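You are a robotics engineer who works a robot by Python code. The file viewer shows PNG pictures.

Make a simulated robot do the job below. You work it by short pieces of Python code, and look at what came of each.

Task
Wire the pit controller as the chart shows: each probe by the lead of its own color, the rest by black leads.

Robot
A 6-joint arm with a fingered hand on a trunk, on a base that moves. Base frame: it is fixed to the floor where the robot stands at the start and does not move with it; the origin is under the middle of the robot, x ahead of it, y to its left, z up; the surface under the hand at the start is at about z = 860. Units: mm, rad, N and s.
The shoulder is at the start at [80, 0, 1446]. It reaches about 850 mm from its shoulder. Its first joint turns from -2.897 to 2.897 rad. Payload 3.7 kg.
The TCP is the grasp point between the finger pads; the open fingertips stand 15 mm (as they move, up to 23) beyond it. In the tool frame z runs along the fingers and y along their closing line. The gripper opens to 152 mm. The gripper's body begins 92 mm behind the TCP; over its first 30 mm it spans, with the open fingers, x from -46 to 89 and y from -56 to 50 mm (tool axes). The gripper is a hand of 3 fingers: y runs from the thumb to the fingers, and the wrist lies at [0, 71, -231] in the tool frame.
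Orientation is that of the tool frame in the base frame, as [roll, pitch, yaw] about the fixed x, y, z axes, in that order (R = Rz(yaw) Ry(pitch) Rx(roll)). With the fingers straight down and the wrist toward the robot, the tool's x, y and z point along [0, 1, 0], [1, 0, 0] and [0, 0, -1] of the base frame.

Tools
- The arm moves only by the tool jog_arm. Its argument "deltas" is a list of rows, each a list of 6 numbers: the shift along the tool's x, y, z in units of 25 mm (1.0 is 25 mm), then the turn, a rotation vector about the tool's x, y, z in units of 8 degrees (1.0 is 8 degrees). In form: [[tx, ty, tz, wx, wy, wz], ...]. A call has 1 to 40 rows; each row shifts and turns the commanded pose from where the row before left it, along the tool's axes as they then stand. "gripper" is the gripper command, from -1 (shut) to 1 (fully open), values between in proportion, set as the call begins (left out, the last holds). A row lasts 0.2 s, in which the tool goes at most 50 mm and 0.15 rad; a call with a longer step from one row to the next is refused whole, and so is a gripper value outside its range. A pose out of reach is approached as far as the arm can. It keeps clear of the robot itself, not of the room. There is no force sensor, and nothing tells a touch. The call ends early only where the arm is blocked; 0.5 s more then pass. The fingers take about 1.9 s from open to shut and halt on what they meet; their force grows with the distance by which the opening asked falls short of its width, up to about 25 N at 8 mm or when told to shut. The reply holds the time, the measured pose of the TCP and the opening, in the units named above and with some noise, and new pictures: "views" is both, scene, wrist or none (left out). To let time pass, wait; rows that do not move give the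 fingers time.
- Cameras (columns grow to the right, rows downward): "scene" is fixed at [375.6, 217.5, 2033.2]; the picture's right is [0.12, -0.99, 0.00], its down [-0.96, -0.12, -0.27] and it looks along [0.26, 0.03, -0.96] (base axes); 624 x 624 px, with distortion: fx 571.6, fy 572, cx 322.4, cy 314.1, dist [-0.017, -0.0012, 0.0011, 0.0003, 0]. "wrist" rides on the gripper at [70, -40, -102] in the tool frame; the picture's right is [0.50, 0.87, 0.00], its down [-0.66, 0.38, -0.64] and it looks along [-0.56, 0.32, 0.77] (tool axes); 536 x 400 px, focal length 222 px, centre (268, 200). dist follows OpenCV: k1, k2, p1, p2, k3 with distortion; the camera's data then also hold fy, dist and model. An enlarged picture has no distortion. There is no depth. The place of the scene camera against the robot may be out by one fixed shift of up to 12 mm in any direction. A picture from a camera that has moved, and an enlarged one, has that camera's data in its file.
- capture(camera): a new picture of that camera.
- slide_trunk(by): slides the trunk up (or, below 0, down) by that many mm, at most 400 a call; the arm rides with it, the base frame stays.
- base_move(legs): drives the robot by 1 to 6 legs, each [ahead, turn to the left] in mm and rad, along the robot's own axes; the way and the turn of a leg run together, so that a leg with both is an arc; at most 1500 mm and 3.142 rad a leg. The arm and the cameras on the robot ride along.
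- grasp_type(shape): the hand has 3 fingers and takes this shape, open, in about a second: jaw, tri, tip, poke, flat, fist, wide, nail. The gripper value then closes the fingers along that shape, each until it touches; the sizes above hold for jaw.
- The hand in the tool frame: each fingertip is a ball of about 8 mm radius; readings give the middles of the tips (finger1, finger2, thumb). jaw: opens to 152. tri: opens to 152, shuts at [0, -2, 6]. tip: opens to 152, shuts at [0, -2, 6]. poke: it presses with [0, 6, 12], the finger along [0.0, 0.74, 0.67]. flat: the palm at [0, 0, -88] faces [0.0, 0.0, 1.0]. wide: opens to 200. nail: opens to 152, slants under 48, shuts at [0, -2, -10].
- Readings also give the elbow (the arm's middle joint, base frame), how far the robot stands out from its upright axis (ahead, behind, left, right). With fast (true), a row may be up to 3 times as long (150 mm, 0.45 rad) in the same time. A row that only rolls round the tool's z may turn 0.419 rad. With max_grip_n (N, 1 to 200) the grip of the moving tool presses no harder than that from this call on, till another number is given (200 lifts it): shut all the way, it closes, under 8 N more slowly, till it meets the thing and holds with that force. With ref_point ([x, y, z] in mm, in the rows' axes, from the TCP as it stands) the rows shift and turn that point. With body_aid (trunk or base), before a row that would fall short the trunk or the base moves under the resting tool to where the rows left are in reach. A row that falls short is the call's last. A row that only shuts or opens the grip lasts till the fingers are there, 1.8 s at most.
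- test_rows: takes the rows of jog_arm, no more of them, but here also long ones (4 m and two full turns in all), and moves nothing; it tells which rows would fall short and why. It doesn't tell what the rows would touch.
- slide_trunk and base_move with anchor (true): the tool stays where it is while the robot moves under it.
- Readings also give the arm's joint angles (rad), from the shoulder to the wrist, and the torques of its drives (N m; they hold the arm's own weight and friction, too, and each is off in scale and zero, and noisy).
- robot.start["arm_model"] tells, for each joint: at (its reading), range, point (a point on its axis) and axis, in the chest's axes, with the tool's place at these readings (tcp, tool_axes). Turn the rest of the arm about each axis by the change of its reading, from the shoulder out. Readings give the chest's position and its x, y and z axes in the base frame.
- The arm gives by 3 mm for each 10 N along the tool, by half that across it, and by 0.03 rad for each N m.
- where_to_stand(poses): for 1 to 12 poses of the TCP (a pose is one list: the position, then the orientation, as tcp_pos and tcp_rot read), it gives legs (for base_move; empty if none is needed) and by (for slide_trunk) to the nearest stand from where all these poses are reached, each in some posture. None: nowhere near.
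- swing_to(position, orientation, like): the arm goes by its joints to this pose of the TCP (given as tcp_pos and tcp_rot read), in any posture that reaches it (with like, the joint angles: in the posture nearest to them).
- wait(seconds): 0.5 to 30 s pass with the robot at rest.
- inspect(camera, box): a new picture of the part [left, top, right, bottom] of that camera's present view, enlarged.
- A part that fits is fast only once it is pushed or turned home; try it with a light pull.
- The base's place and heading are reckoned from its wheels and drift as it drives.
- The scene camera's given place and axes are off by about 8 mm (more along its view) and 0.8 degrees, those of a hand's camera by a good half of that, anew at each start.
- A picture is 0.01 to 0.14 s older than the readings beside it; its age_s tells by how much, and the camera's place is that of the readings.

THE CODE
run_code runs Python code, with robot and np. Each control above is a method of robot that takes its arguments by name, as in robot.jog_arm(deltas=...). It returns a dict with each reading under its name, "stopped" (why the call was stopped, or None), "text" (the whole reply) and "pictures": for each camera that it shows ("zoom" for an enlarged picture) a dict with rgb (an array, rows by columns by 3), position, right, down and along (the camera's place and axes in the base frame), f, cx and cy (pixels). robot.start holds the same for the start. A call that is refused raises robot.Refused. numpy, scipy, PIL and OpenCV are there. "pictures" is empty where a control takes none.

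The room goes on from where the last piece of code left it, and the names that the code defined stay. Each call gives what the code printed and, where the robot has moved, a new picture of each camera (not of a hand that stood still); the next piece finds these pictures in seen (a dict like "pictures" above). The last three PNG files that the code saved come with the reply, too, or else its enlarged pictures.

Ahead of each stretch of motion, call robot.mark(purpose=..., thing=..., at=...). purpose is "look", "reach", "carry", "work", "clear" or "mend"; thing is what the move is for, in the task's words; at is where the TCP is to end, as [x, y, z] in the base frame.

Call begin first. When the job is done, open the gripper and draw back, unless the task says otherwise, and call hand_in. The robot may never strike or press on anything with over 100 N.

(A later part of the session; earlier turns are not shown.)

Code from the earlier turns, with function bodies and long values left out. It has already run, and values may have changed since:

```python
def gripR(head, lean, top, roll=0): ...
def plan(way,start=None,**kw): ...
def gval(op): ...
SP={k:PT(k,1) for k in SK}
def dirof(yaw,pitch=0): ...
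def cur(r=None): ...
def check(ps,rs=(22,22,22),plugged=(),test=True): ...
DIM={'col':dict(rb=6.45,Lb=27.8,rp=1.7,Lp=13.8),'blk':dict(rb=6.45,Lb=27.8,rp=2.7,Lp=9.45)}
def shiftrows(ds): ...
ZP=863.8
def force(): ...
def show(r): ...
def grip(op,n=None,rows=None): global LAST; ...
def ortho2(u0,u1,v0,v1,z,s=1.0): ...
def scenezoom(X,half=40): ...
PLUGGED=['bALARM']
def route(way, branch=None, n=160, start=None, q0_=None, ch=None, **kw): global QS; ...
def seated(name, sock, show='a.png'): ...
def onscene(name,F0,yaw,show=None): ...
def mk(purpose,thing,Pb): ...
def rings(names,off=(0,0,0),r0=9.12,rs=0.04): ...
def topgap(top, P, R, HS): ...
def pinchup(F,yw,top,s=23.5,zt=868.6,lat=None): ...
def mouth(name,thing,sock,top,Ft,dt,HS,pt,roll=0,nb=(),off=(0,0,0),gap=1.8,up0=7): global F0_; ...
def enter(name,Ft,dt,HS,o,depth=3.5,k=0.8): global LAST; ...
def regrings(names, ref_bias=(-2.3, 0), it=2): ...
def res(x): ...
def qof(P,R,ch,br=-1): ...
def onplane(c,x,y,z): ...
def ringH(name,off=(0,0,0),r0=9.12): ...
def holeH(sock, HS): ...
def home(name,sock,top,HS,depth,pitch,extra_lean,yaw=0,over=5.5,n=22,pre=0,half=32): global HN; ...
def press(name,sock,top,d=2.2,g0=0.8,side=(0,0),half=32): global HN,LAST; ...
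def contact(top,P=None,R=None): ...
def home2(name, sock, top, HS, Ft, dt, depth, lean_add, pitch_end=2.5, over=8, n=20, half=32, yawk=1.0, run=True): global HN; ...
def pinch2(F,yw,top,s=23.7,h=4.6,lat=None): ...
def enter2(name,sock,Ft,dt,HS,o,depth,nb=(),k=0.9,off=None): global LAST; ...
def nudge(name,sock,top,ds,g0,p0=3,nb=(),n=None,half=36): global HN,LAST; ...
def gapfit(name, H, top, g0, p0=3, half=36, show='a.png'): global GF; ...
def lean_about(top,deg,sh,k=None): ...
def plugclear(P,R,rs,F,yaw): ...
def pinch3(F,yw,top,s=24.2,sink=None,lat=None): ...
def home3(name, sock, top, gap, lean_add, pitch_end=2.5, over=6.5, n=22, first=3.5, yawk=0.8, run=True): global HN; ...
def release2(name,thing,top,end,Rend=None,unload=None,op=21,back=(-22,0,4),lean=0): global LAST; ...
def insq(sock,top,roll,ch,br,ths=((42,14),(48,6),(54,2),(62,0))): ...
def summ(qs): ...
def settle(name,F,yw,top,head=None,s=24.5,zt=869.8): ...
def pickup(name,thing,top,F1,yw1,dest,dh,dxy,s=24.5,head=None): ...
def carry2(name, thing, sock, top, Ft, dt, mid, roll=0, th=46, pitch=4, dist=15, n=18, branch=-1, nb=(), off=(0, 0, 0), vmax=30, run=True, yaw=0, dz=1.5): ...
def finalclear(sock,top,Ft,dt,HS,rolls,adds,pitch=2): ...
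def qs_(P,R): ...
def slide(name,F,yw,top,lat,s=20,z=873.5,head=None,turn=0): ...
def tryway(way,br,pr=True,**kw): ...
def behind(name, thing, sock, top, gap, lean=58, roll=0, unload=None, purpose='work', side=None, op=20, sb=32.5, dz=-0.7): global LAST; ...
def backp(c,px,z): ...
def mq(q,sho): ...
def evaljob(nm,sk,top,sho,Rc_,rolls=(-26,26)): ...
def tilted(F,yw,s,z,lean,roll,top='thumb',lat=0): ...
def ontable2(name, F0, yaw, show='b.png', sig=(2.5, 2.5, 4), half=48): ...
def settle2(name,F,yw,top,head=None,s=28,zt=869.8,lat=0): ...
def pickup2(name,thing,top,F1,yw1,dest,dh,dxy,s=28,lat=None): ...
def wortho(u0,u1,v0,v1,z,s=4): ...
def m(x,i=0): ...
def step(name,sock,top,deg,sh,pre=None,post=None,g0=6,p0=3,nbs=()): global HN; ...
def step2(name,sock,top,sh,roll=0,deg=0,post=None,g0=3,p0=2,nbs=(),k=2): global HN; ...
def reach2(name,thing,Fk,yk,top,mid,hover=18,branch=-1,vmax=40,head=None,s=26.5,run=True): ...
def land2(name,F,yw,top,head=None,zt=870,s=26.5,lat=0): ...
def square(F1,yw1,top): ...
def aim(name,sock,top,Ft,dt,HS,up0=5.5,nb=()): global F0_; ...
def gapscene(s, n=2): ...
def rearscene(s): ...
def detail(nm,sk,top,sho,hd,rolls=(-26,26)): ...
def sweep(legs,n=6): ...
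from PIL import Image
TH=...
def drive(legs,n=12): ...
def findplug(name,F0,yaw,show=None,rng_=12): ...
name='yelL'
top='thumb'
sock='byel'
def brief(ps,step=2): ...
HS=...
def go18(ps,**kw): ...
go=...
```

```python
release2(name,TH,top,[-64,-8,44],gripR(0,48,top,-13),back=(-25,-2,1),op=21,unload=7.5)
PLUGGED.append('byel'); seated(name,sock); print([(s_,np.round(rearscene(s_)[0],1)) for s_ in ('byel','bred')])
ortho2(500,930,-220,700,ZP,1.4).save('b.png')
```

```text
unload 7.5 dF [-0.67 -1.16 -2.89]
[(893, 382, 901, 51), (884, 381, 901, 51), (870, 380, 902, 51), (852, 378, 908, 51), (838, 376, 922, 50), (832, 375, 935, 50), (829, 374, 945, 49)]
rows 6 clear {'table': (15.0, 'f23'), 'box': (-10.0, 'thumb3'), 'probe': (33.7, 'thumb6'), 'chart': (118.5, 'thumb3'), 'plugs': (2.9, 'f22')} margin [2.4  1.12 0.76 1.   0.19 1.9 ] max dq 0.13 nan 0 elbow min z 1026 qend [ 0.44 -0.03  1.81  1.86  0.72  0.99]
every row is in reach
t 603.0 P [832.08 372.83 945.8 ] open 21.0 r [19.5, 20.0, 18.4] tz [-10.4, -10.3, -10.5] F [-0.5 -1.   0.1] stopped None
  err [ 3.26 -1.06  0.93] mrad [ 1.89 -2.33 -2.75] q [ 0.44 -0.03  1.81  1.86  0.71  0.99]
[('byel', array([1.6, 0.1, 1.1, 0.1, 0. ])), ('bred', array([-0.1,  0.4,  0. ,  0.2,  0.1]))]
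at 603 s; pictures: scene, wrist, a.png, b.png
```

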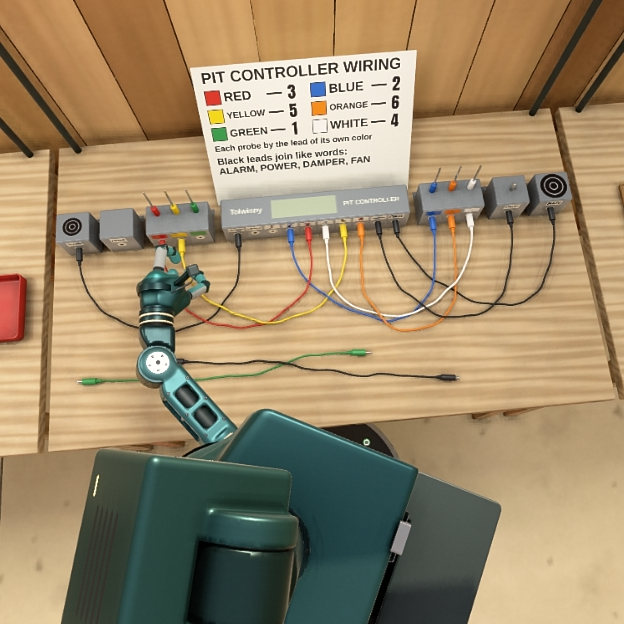

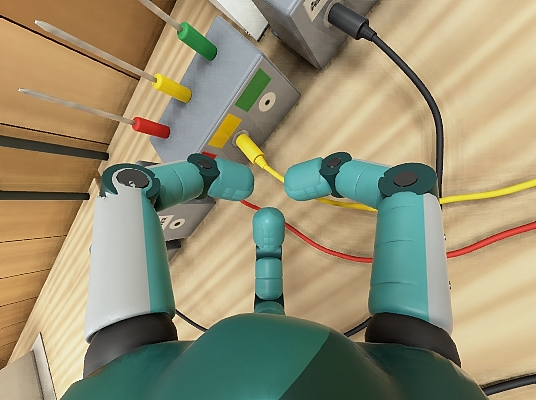

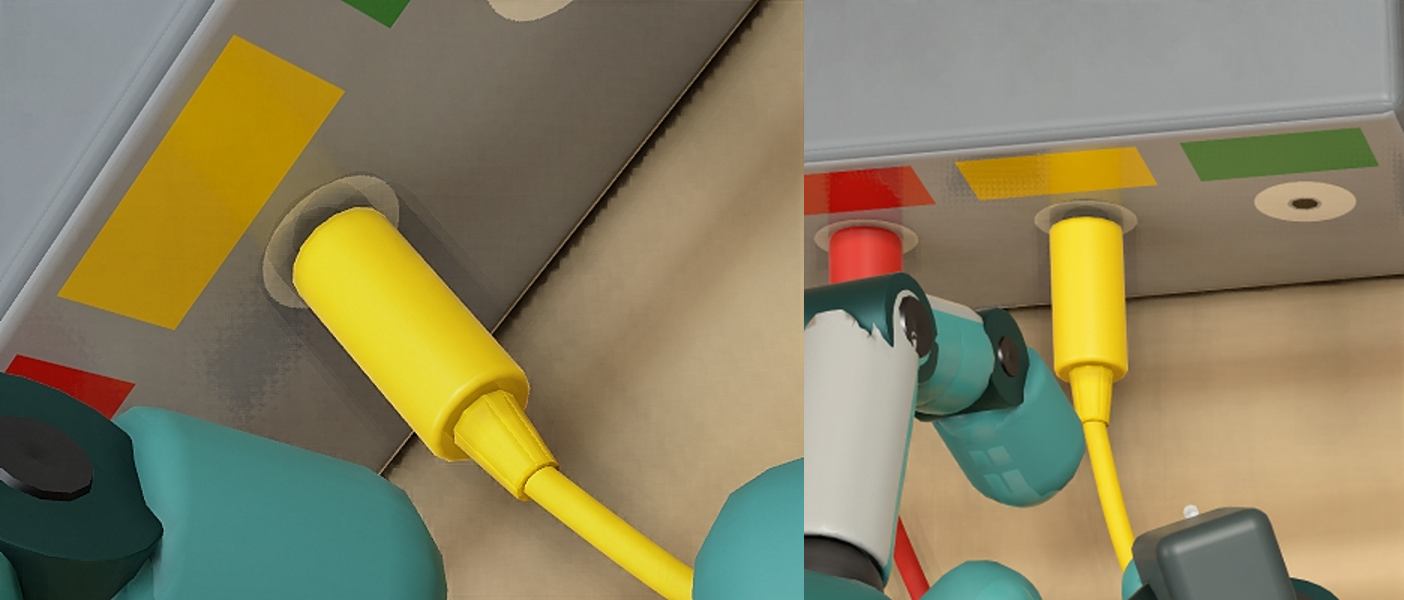

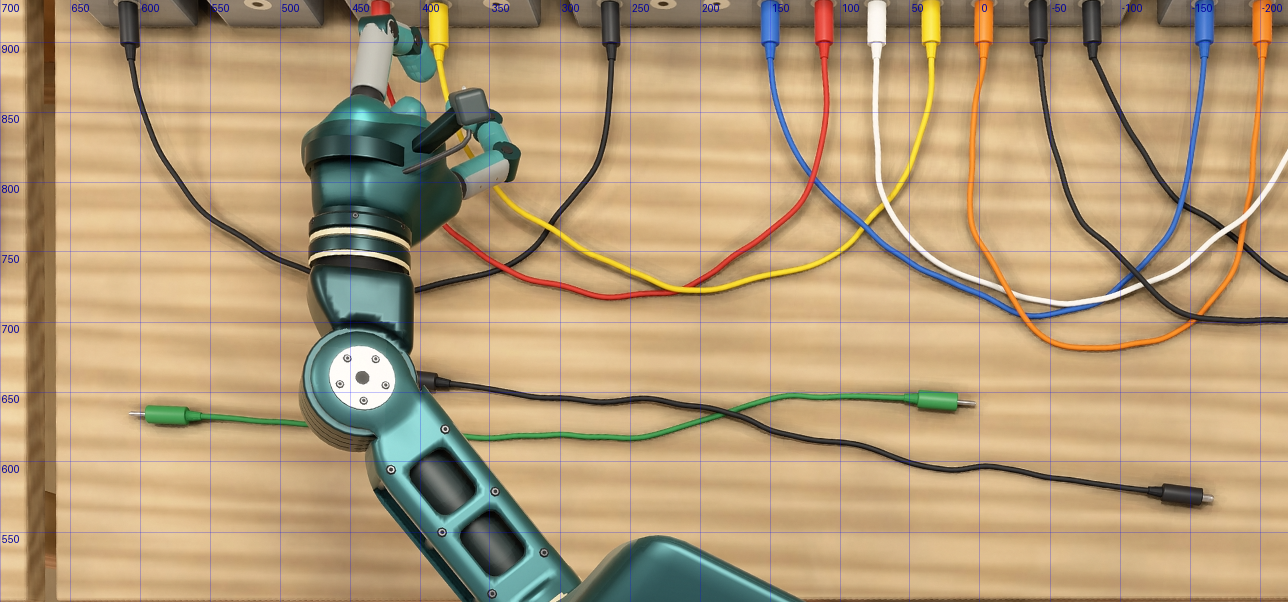

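```python
print(DIM)
H=rings(['byel','bgr'],HS-SP[sock]); x=gapfit(name,H,top,1.6,1,half=36)
```

```text
{'col': {'rb': 6.45, 'Lb': 27.8, 'rp': 1.7, 'Lp': 13.8}, 'blk': {'rb': 6.45, 'Lb': 27.8, 'rp': 2.7, 'Lp': 9.45}}
rings [('byel', 86), ('bgr', 120)] off [-0.52  2.41 -1.31  0.16] sd [0.45 0.18 0.54 5.93] radii [9.12 9.12]
yelL gap 2.2 yaw 0.2 pitch 0.4 89 [90] tips [[-92.1, -24.3, 52.9], [-91.9, 8.6, 45.2], [-72.7, -3.0, 69.8]] top gap 69.8 lean 49.4
at 603 s; pictures: a.png
```

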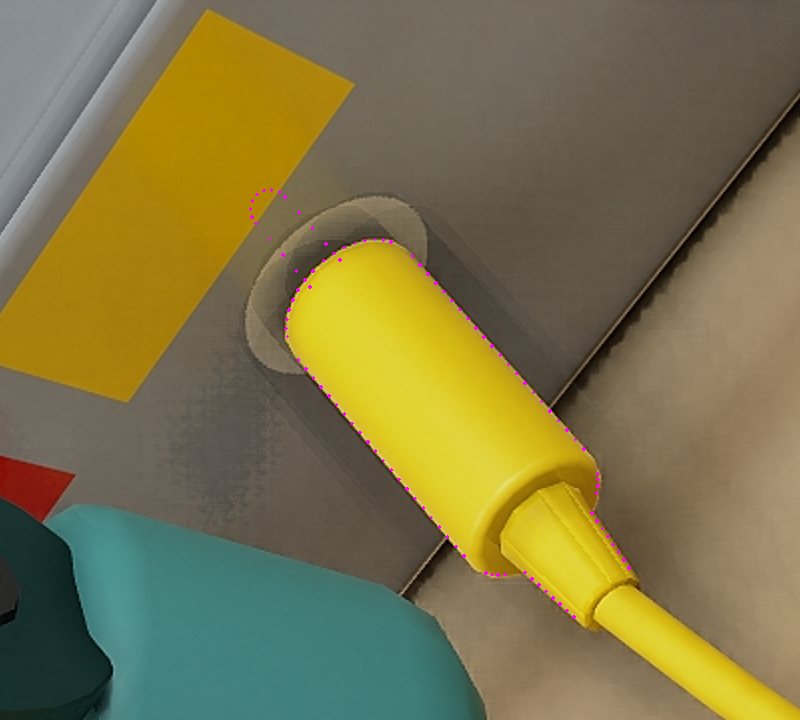

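```python
roll=-19; gap=2.0; Pe=H+[-(gap+32.5),-0.07*roll,-0.7]; Re=gripR(0,58,top,roll)
ps=plan([(Pe+[-22,-3,24],gripR(0,54,top,-16)),(Pe+[-6,0,4],Re),(Pe,Re)],vmax=16,wmax=0.08,v0=6,v1=3,acc=5); brief(ps,1)
if check(ps,(19.5,19.5,18.5)):
    mk('mend','yellow plug in the probe socket',Pe); go(ps)
    F0_=force(); HN=rings(['byel','bgr'],H-SP[sock]); x=gapfit(name,HN,top,2,1); print('tcp-hole',cur()[0]-HN)
```

```text
[(832, 373, 946, 49), (837, 374, 941, 51), (844, 377, 933, 52), (852, 379, 923, 55), (861, 381, 912, 57), (868, 383, 903, 60), (874, 383, 897, 60), (877, 383, 895, 60)]
rows 7 clear {'table': (6.0, 'f27'), 'box': (14.1, 'thumb3'), 'probe': (56.3, 'thumb3'), 'chart': (135.5, 'thumb3'), 'plugs': (3.4, 'f10')} margin [2.37 1.12 0.76 1.   0.25 1.3 ] max dq 0.18 nan 0 elbow min z 1026 qend [0.49 0.09 1.32 1.11 0.64 1.7 ]
every row is in reach
t 604.8 P [876.9  382.4  896.02] open 21.4 r [19.5, 17.5, 18.4] tz [-10.4, -10.1, -10.5] F [-0.8  0.1  1.2] stopped None
  err [-0.56 -0.33  0.94] mrad [0.69 1.02 2.17] q [0.49 0.08 1.33 1.12 0.64 1.7 ]
rings [('byel', 86), ('bgr', 120)] off [-0.11  2.09 -0.34  1.19] sd [0.37 0.15 0.37 6.08] radii [9.12 9.11]
yelL gap 2.2 yaw 0.2 pitch 0.9 74 [74] tips [[-47.6, -15.0, 1.7], [-46.2, 16.0, -7.1], [-32.1, 9.0, 18.9]] top gap 15.6 lean 59.9
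tcp-hole [-35.46   1.3   -0.72]
at 605 s; pictures: scene, wrist, a.png
```

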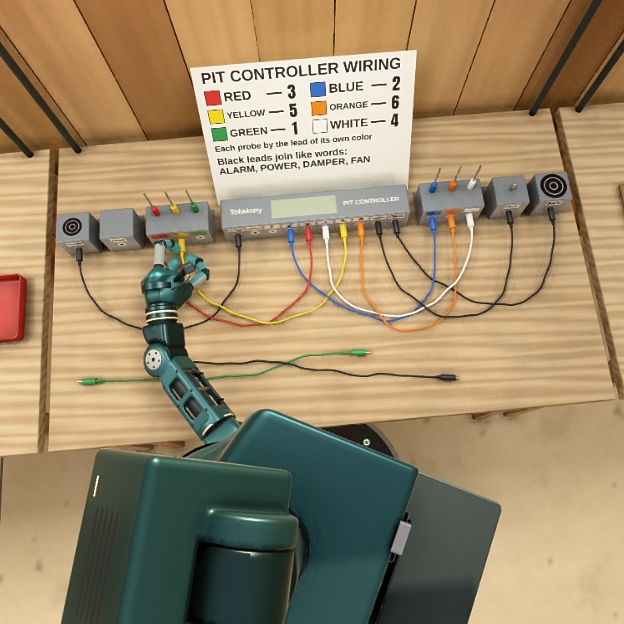

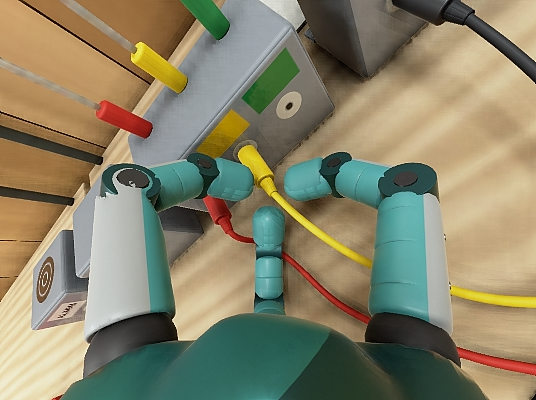

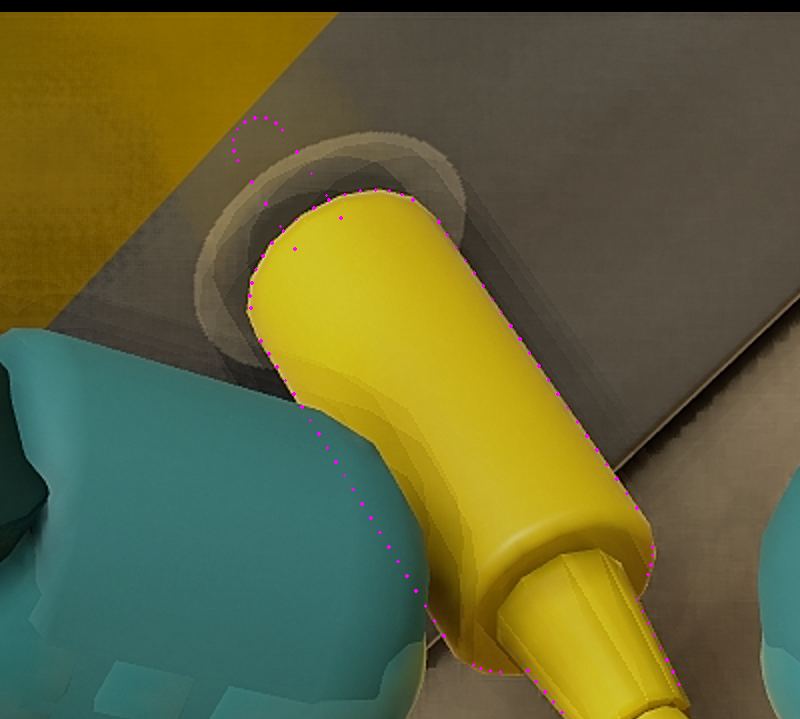

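```python
grip(0,7,shiftrows([[1.5,0,0],[0,0,0],[0,0,0]])); print('dF',force()-F0_)
HN=holeH(sock,HN-[1.5,0,0]); x=gapfit(name,HN,top,2,1); print('tcp-hole',cur()[0]-HN)
cs=scenezoom(SP[sock]+[-25,0,0],26); Image.fromarray(cs['rgb']).resize((800,800),Image.BICUBIC).save('b.png')
```

```text
t 605.8 P [879.63 382.84 895.28] open 9.4 r [14.9, 7.5, 14.5] tz [-10.3, -9.1, -9.6] F [-2.7  0.2  0.7] stopped None
dF [-1.85  0.08 -0.47]
ring inl 86 r 9.1 moved [ 1.44 -0.35 -0.16]
yelL gap -0.3 yaw -1.3 pitch -0.5 52 [59] tips [[-46.6, -10.7, 4.6], [-44.7, 8.5, -0.4], [-35.4, 8.2, 16.8]] top gap 15.6 lean 60.0
tcp-hole [-34.28   3.16   0.58]
at 606 s; pictures: scene, wrist, a.png, b.png
```

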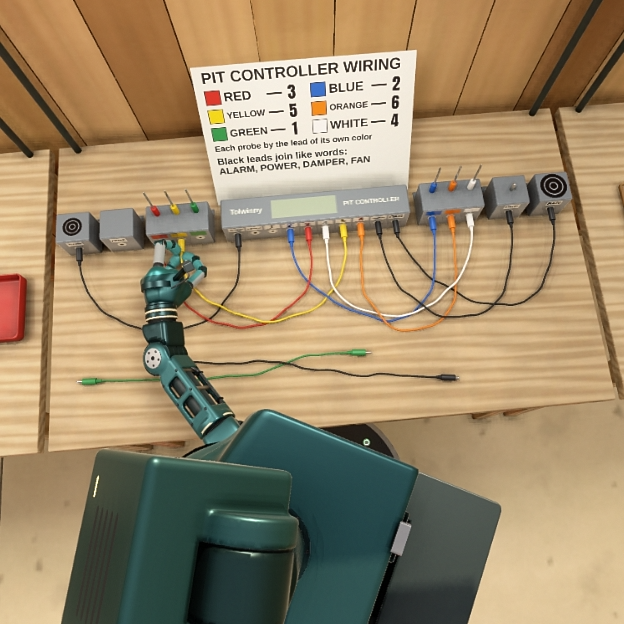

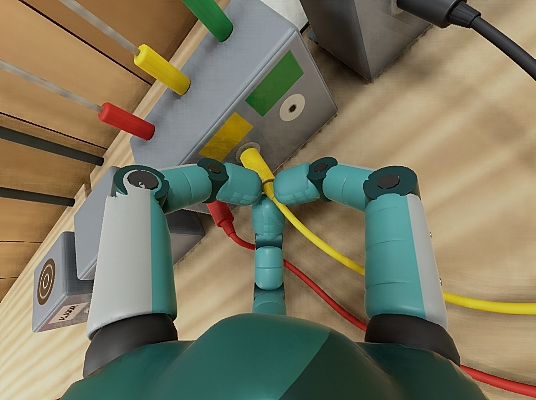

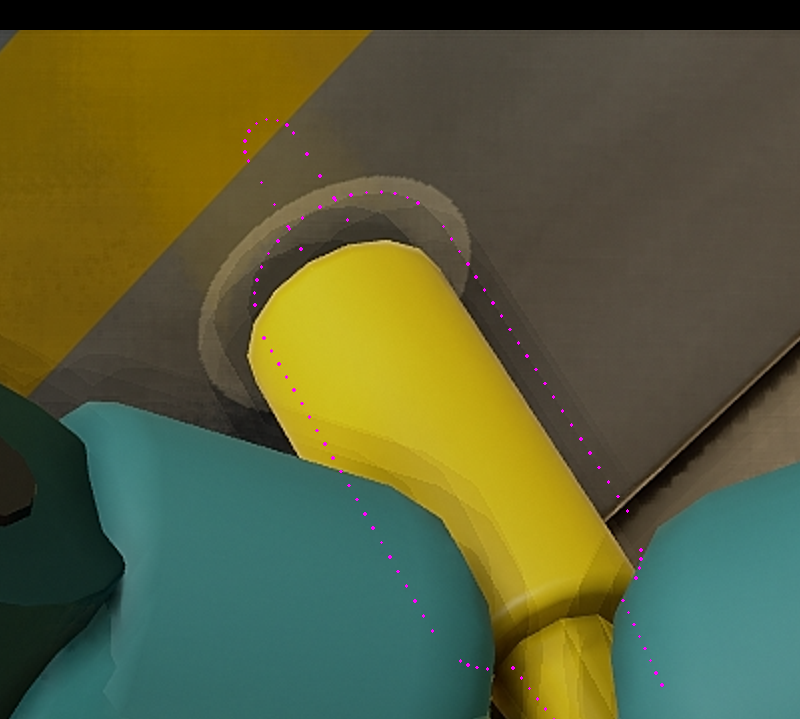

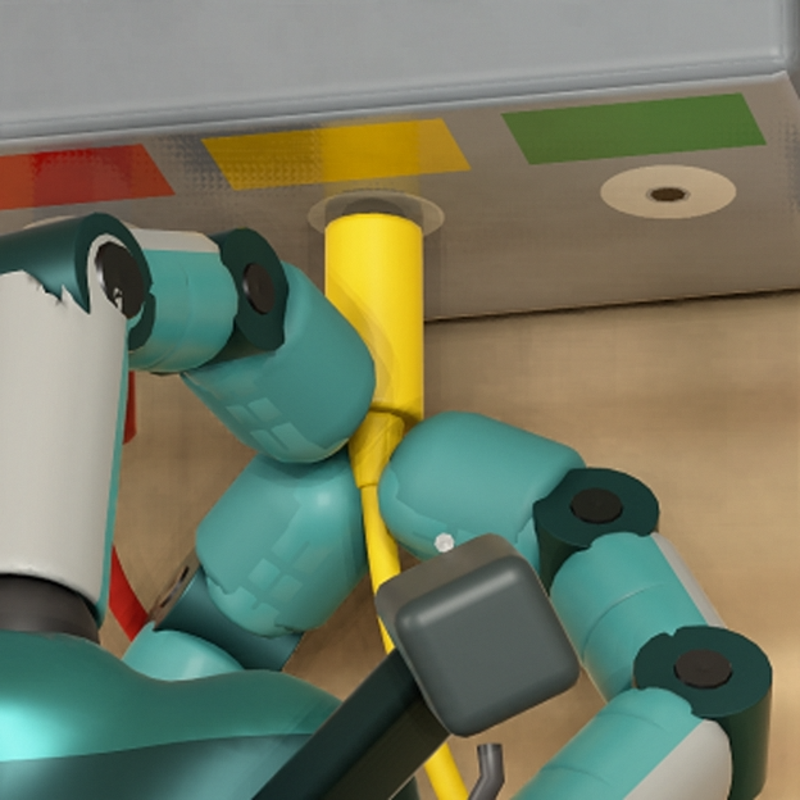

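```python
LAST=robot.jog_arm(deltas=shiftrows([[3,0,0],[2.5,0,0]]),max_grip_n=12); show(LAST); print('dF',force()-F0_)
print(rearscene(sock)[0]); seated(name,sock)
```

```text
t 606.9 P [879.45 383.94 897.18] open 7.4 r [11.7, 8.0, 12.2] tz [-9.9, -9.7, -10.9] F [-9.4  0.6  2.5] stopped None
dF [-8.63  0.45  1.32]
[ 1.5  -2.97  1.18  0.39  0.09]
at 607 s; pictures: scene, wrist, a.png
```

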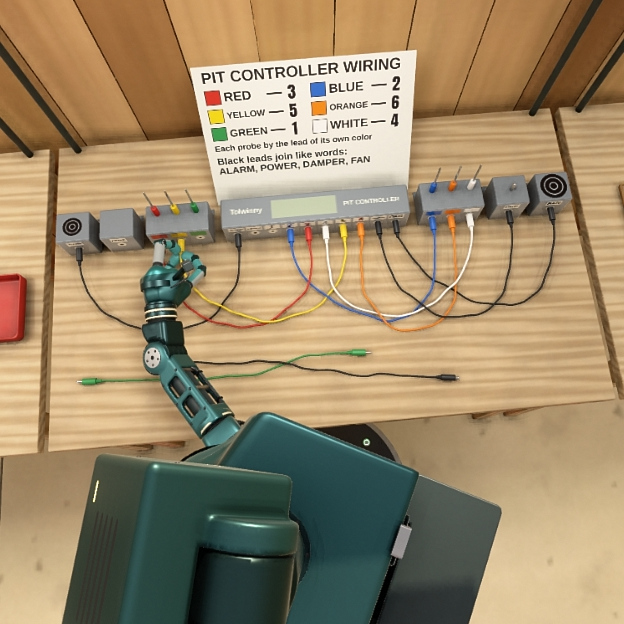

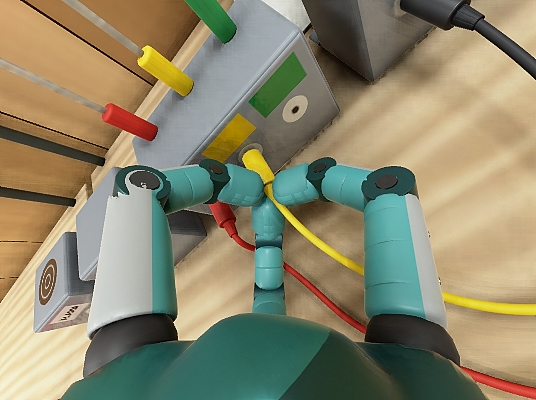

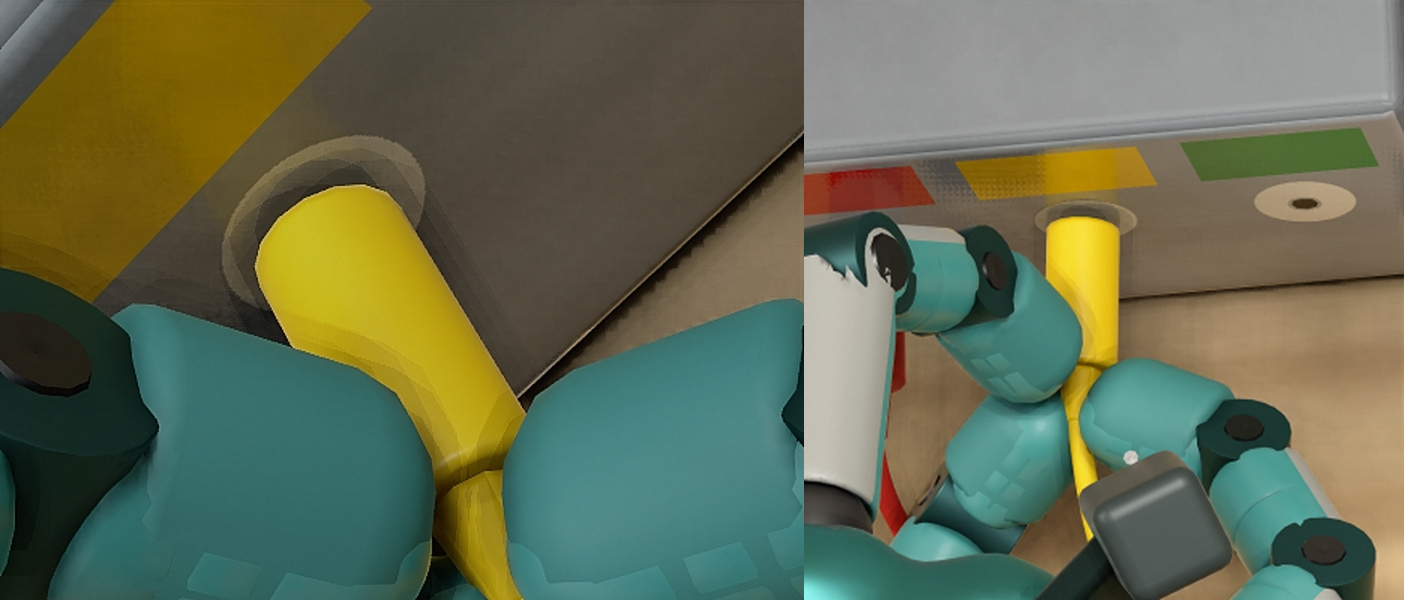

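```python
LAST=robot.jog_arm(deltas=shiftrows([[1.0,-2.2,0],[2.8,0,0]]),max_grip_n=14); show(LAST); print('dF',force()-F0_)
print(rearscene(sock)[0]); seated(name,sock)
```

```text
t 607.7 P [882.13 382.14 898.42] open 8.0 r [11.7, 8.1, 12.2] tz [-9.9, -11.4, -10.9] F [-12.4   2.9   2.6] stopped None
dF [-11.6    2.72   1.37]
[-0.28 -1.36  1.98  0.21  0.06]
at 608 s; pictures: scene, wrist, a.png
```

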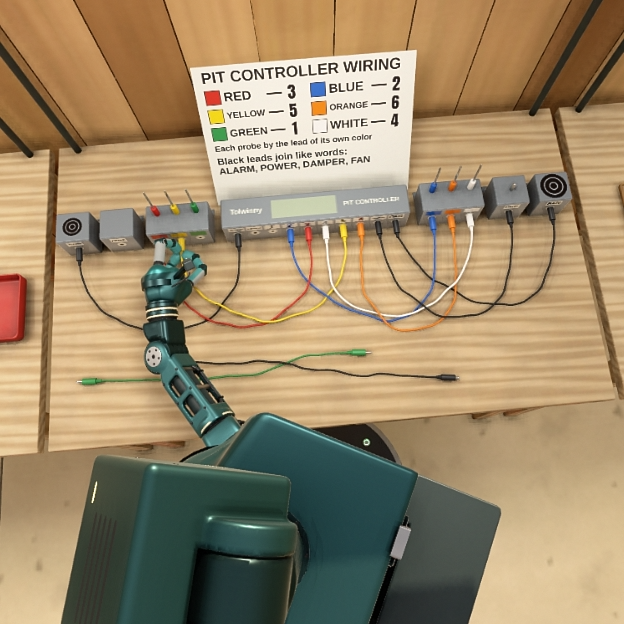

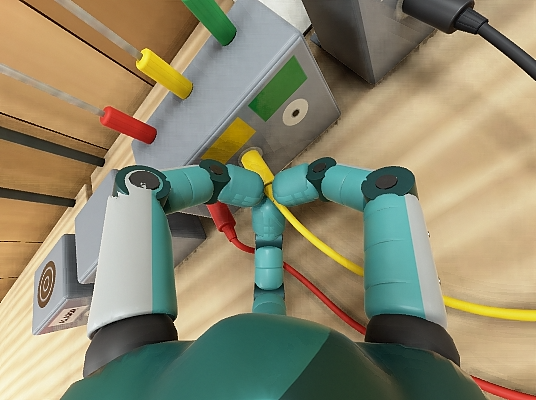

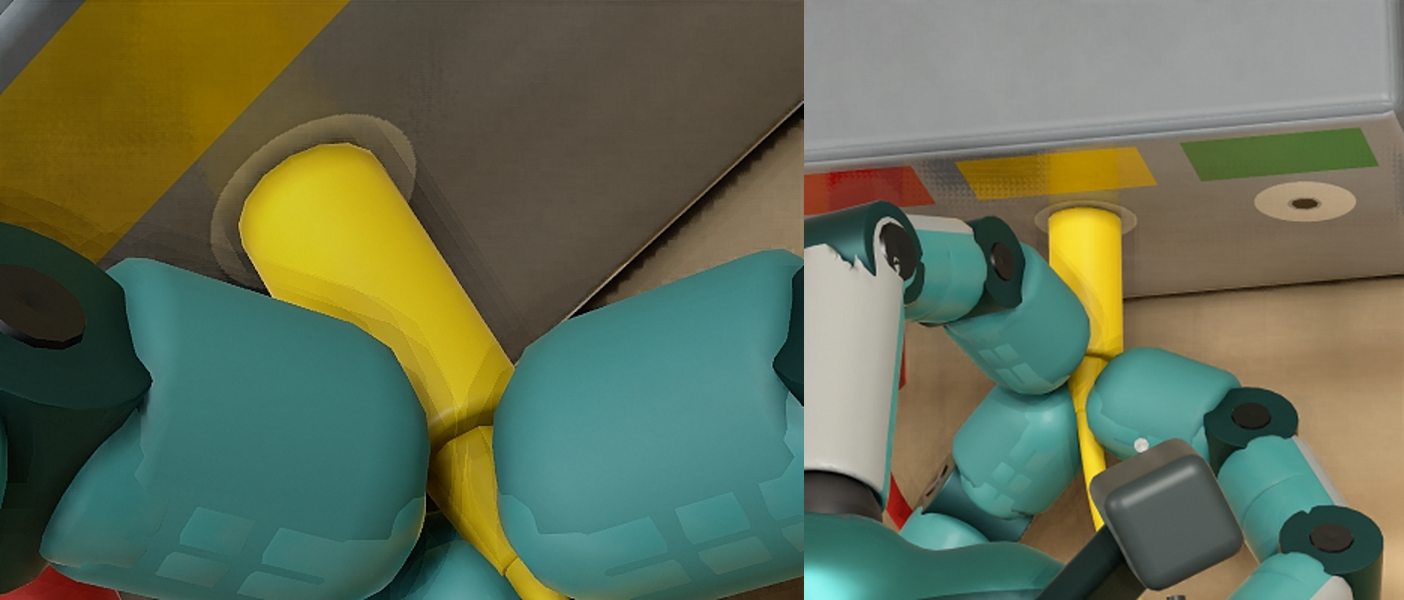

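```python
def release3(thing,top,end,Rend,unload,back=(-20,0,6),op=21,still=1):
    global LAST
    P,R=cur(); mk('clear',thing,P+np.array(end,float))
    LAST=robot.jog_arm(deltas=shiftrows([[-unload,0,0]])); print('unload',round(unload,1),'dF',force()-F0_)
    P,R=cur(); ps=plan([(P+np.array(back,float),R),(P+np.array(end,float),Rend)],vmax=22,v0=3,v1=8,acc=6); brief(ps,1)
    if check(ps,(18,18,18)): go(ps,pre=still,gripper=gval(op),max_grip_n=200)
release3(TH,top,[-50,-14,50],gripR(-6,52,top,-12),3.0,back=(-12,-2,8))
seated(name,sock); print([(s_,np.round(rearscene(s_)[0],1)) for s_ in ('byel','bred')])
```

```text
unload 3.0 dF [-3.03  2.03  1.23]
[(882, 382, 898, 60), (878, 381, 901, 60), (869, 380, 907, 60), (858, 377, 917, 60), (845, 374, 930, 58), (837, 370, 941, 55), (832, 368, 948, 53)]
rows 6 clear {'table': (9.2, 'f27'), 'box': (10.0, 'thumb3'), 'probe': (52.2, 'thumb3'), 'chart': (131.8, 'thumb3'), 'plugs': (0.8, 'f10')} margin [2.36 1.14 0.84 1.19 0.16 1.28] max dq 0.17 nan 0 elbow min z 1027 qend [ 0.41 -0.01  1.73  1.68  0.8   1.18]
every row is in reach
t 610.5 P [835.2  367.45 947.16] open 21.2 r [19.9, 19.5, 19.0] tz [-9.6, -9.9, -9.9] F [ 3.9 -0.3 -1.2] stopped None
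  err [ 3.12 -0.59 -1.1 ] mrad [ 2.05  3.72 -3.21] q [ 0.41 -0.01  1.73  1.67  0.8   1.18]
[('byel', array([-0.2, -0. , -0.2,  0.1,  0. ])), ('bred', array([ 0.1, -0.2, -0.1,  0.2,  0. ]))]
at 611 s; pictures: scene, wrist, a.png
```

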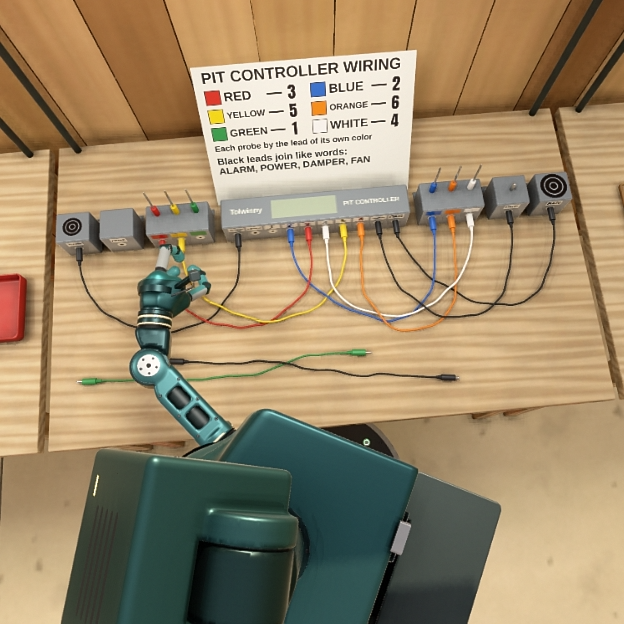

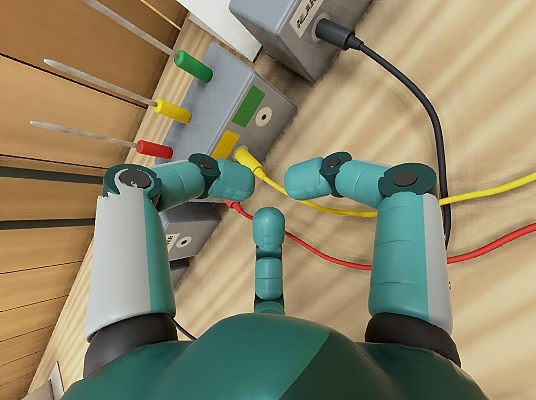

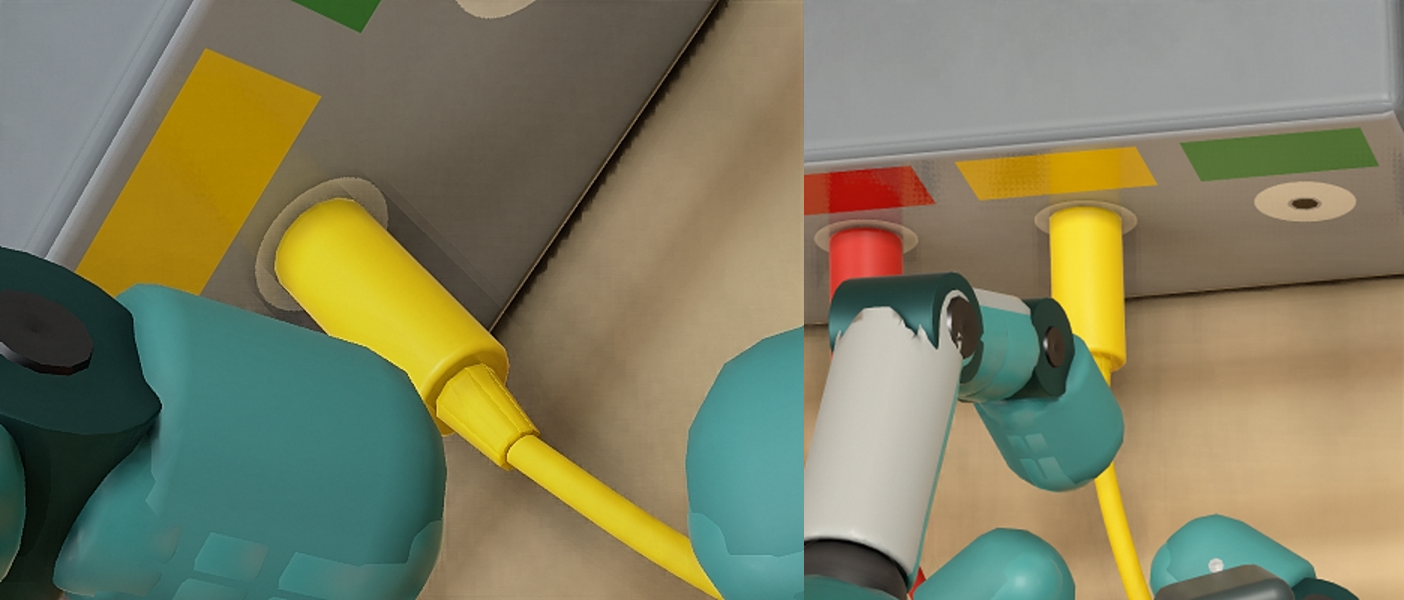

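```python
name='k3R'; top='f1'; sock='cPOWER'; TH='black lead plug for POWER on the controller'
Fk,yk=onscene(name,(575,-158),-97,show='a.png')
r_=reach2(name,TH,Fk,yk,top,[(800,260,975),(700,30,975)],run=False); print(np.round(QS[::16],2))
```

```text
k3R scene [ 574.43 -157.77  -97.84] [504] [289] edge [ 574.87 -157.65  -97.33] 67 61
[(835, 367, 947, 53), (827, 341, 957, 58), (801, 264, 975, 61), (765, 169, 975, 52), (719, 65, 975, 43), (656, -32, 965, 39), (590, -112, 924, 32), (573, -143, 886, 30)]
rows 21 clear {'table': (20.6, 'f23'), 'box': (66.4, 'thumb0'), 'probe': (89.8, 'thumb3'), 'chart': (154.6, 'thumb3'), 'plugs': (54.9, 'f20')} margin [0.65 0.79 0.19 1.19 0.16 1.36] max dq 0.25 nan 0 elbow min z 1026 qend [ 2.21  0.04  1.94  0.41 -1.54  1.57]
every row is in reach
[[ 0.41 -0.01  1.73  1.68  0.8   1.18]
 [ 0.71 -0.25  1.92  1.39  0.21  1.31]
 [ 1.04 -0.34  2.07  1.15 -0.28  1.41]
 [ 1.3  -0.36  2.2   0.95 -0.68  1.49]
 [ 1.49 -0.32  2.3   0.78 -0.99  1.55]
 [ 1.62 -0.26  2.36  0.65 -1.23  1.59]
 [ 1.73 -0.2   2.38  0.54 -1.4   1.62]
 [ 1.86 -0.14  2.36  0.47 -1.51  1.63]
 [ 2.   -0.08  2.28  0.42 -1.58  1.64]
 [ 2.12 -0.    2.13  0.4  -1.61  1.64]]
at 611 s; pictures: scene, wrist, a.png
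```

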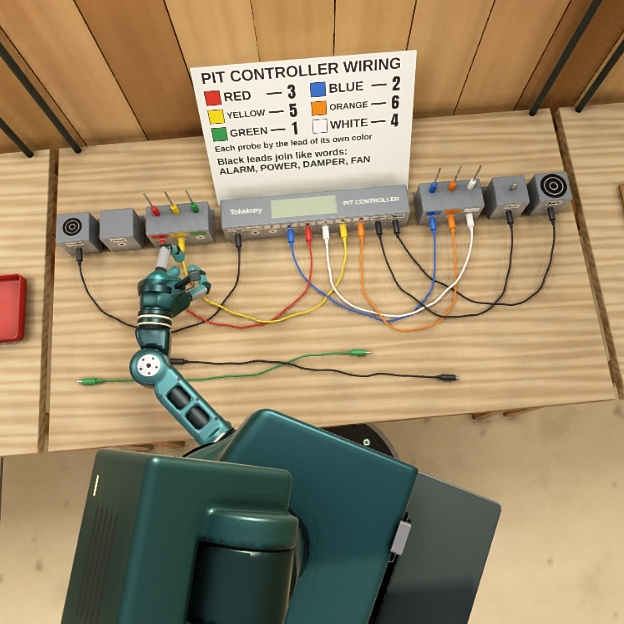

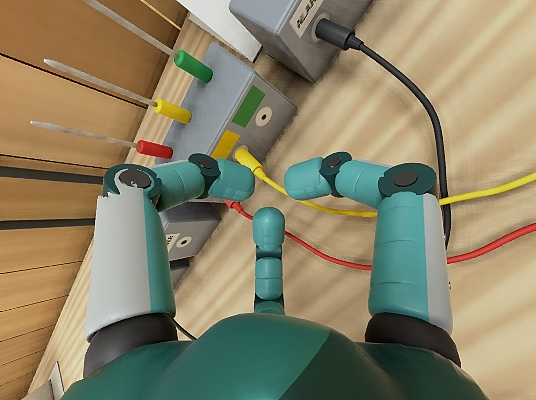

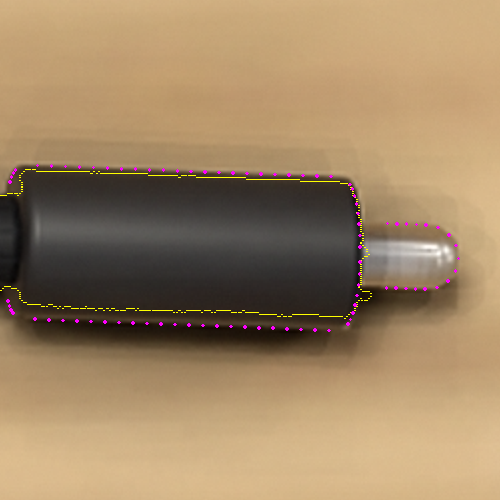

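```python
mid=[(820,255,960),(735,20,952)]
reach2(name,TH,Fk,yk,top,mid,run=False); print(np.round(QS[:,1].min(),2))
if QS[:,1].min()>-0.35:
    r_=reach2(name,TH,Fk,yk,top,mid,run=True)
    if r_: F,yw=r_
```

```text
[(835, 367, 947, 53), (832, 337, 952, 58), (819, 252, 960, 59), (793, 150, 958, 50), (749, 45, 954, 41), (675, -43, 944, 36), (592, -112, 920, 32), (573, -143, 886, 30)]
rows 21 clear {'table': (20.6, 'f23'), 'box': (66.4, 'thumb0'), 'probe': (89.8, 'thumb3'), 'chart': (153.1, 'thumb3'), 'plugs': (54.9, 'f20')} margin [0.65 0.87 0.35 1.19 0.16 1.36] max dq 0.26 nan 0 elbow min z 1026 qend [ 2.21  0.04  1.94  0.41 -1.54  1.57]
every row is in reach
-0.28
[(835, 367, 947, 53), (832, 337, 952, 58), (819, 252, 960, 59), (793, 150, 958, 50), (749, 45, 954, 41), (675, -43, 944, 36), (592, -112, 920, 32), (573, -143, 886, 30)]
rows 21 clear {'table': (20.6, 'f23'), 'box': (66.4, 'thumb0'), 'probe': (89.8, 'thumb3'), 'chart': (153.1, 'thumb3'), 'plugs': (54.9, 'f20')} margin [0.65 0.87 0.35 1.19 0.16 1.36] max dq 0.26 nan 0 elbow min z 1026 qend [ 2.21  0.04  1.94  0.41 -1.54  1.57]
every row is in reach
t 615.3 P [ 570.39 -142.52  887.13] open 25.4 r [21.9, 21.8, 21.3] tz [-9.2, -9.5, -9.7] F [ 0.8 -2.6 -1.9] stopped None
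  err [-2.82  0.8   1.12] mrad [ 3.36  0.82 -3.05] q [ 2.21  0.04  1.95  0.41 -1.54  1.57]
k3R edge [ 570.38 -159.93  -96.87  863.65] [64, 0] [65]
tips [[-2.9, -1.9, 906.0], [-32.3, -20.4, 889.6], [-31.4, 16.3, 890.1]]
at 615 s; pictures: scene, wrist, a.png
```

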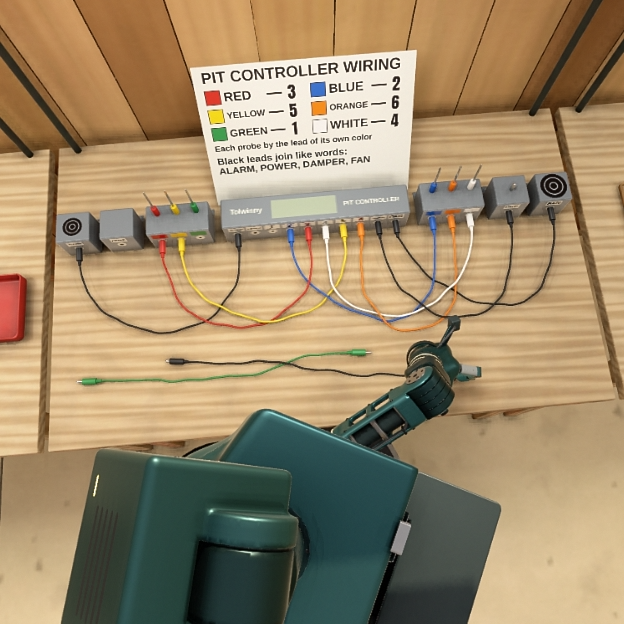

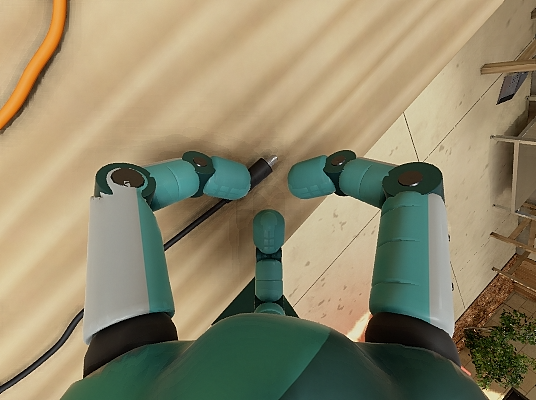

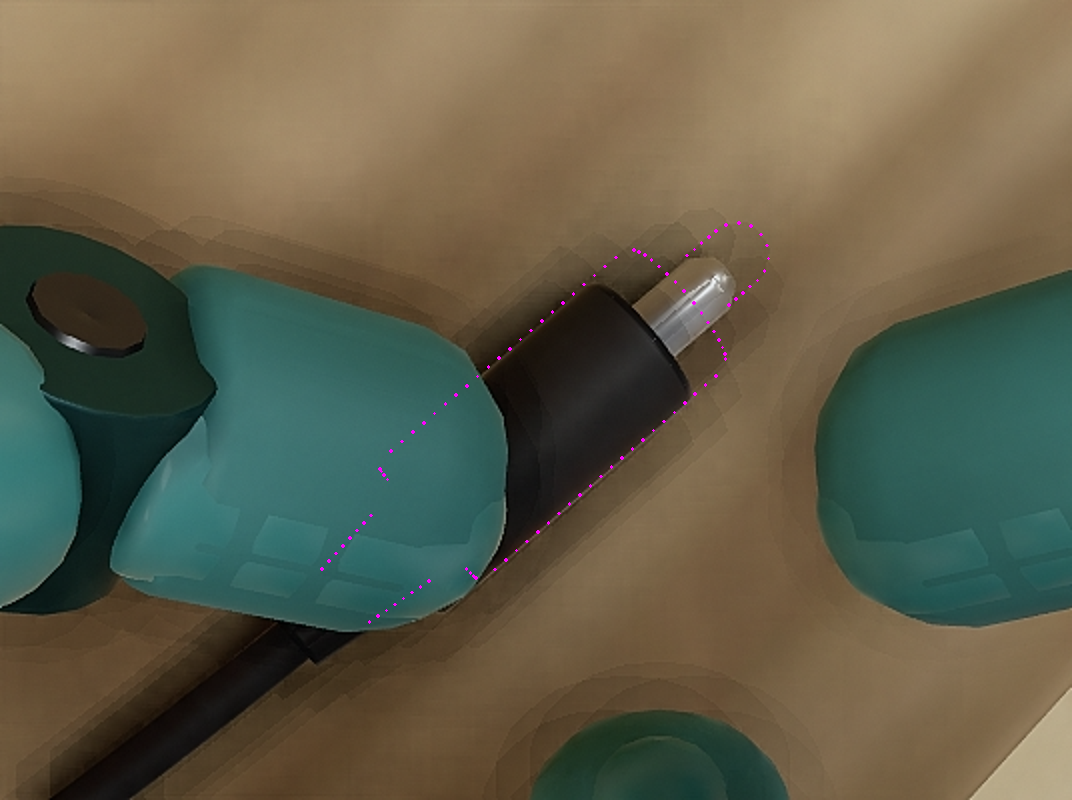

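```python
F,yw=ontable2(name,F-4.3*dirof(yw),yw,sig=(1.2,1.2,2),show='a.png')
```

```text
k3R edge [ 570.68 -155.9   -97.76  863.65] [58, 0] [59]
tips [[1.2, -1.7, 906.0], [-27.9, -20.6, 889.6], [-27.7, 16.1, 890.1]]
at 615 s; pictures: a.png
```

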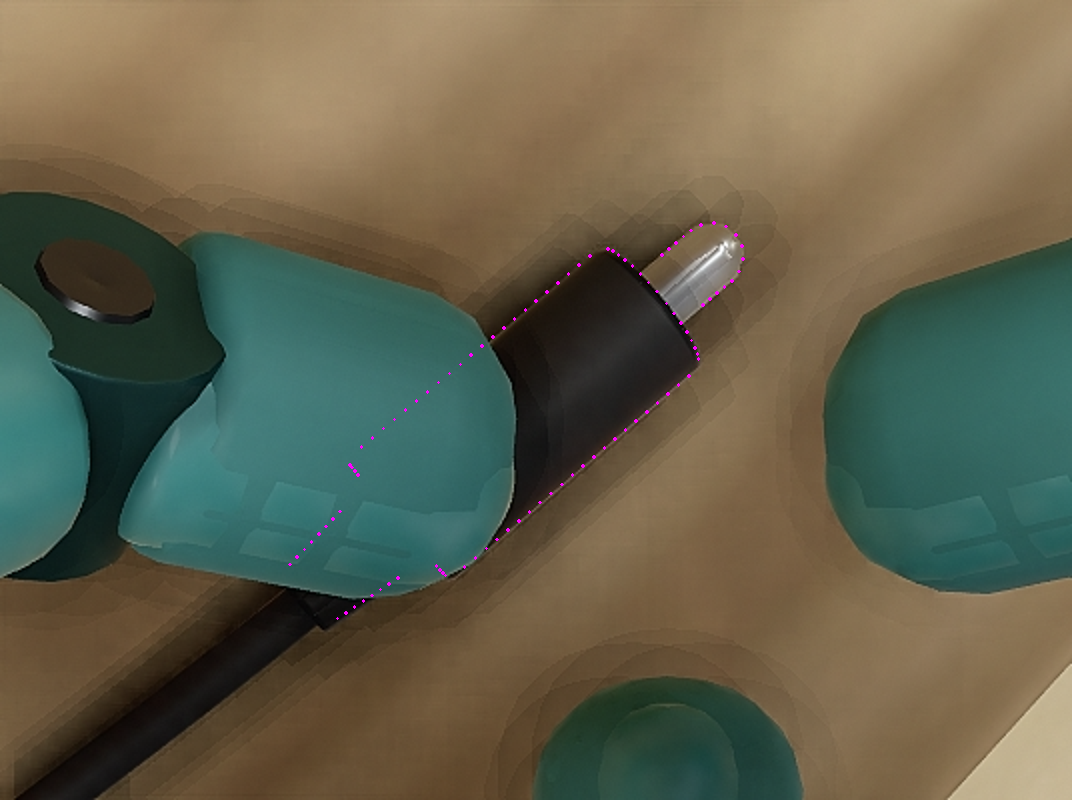

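```python
F1,yw1=land2(name,F,yw,top); ok=square(F1,yw1,top)
```

```text
rows 3 clear {'table': (1.4, 'f23'), 'box': (245.0, 'cam'), 'probe': (281.2, 'cam'), 'chart': (330.9, 'cam'), 'plugs': (219.8, 'cam')} margin [0.65 1.18 0.61 2.45 0.46 1.43] max dq 0.03 nan 0 elbow min z 1029 qend [ 2.2   0.02  1.89  0.41 -1.47  1.55]
every row is in reach
t 616.4 P [ 573.4  -141.02  866.18] open 25.4 r [21.9, 21.8, 21.3] tz [-9.2, -9.5, -9.7] F [ 1.2 -1.6 -0.3] stopped None
  err [ 0.77  0.55 -0.83] mrad [-7.2   0.52  3.57] q [ 2.2   0.02  1.89  0.41 -1.46  1.54]
k3R edge [ 572.29 -155.48  -97.43  863.62] [73, 0] [77]
tips [[-0.3, -0.5, 885.2], [-29.3, -19.2, 868.5], [-28.8, 17.5, 869.0]]
square True -0.1
at 616 s; pictures: scene, wrist, b.png
```

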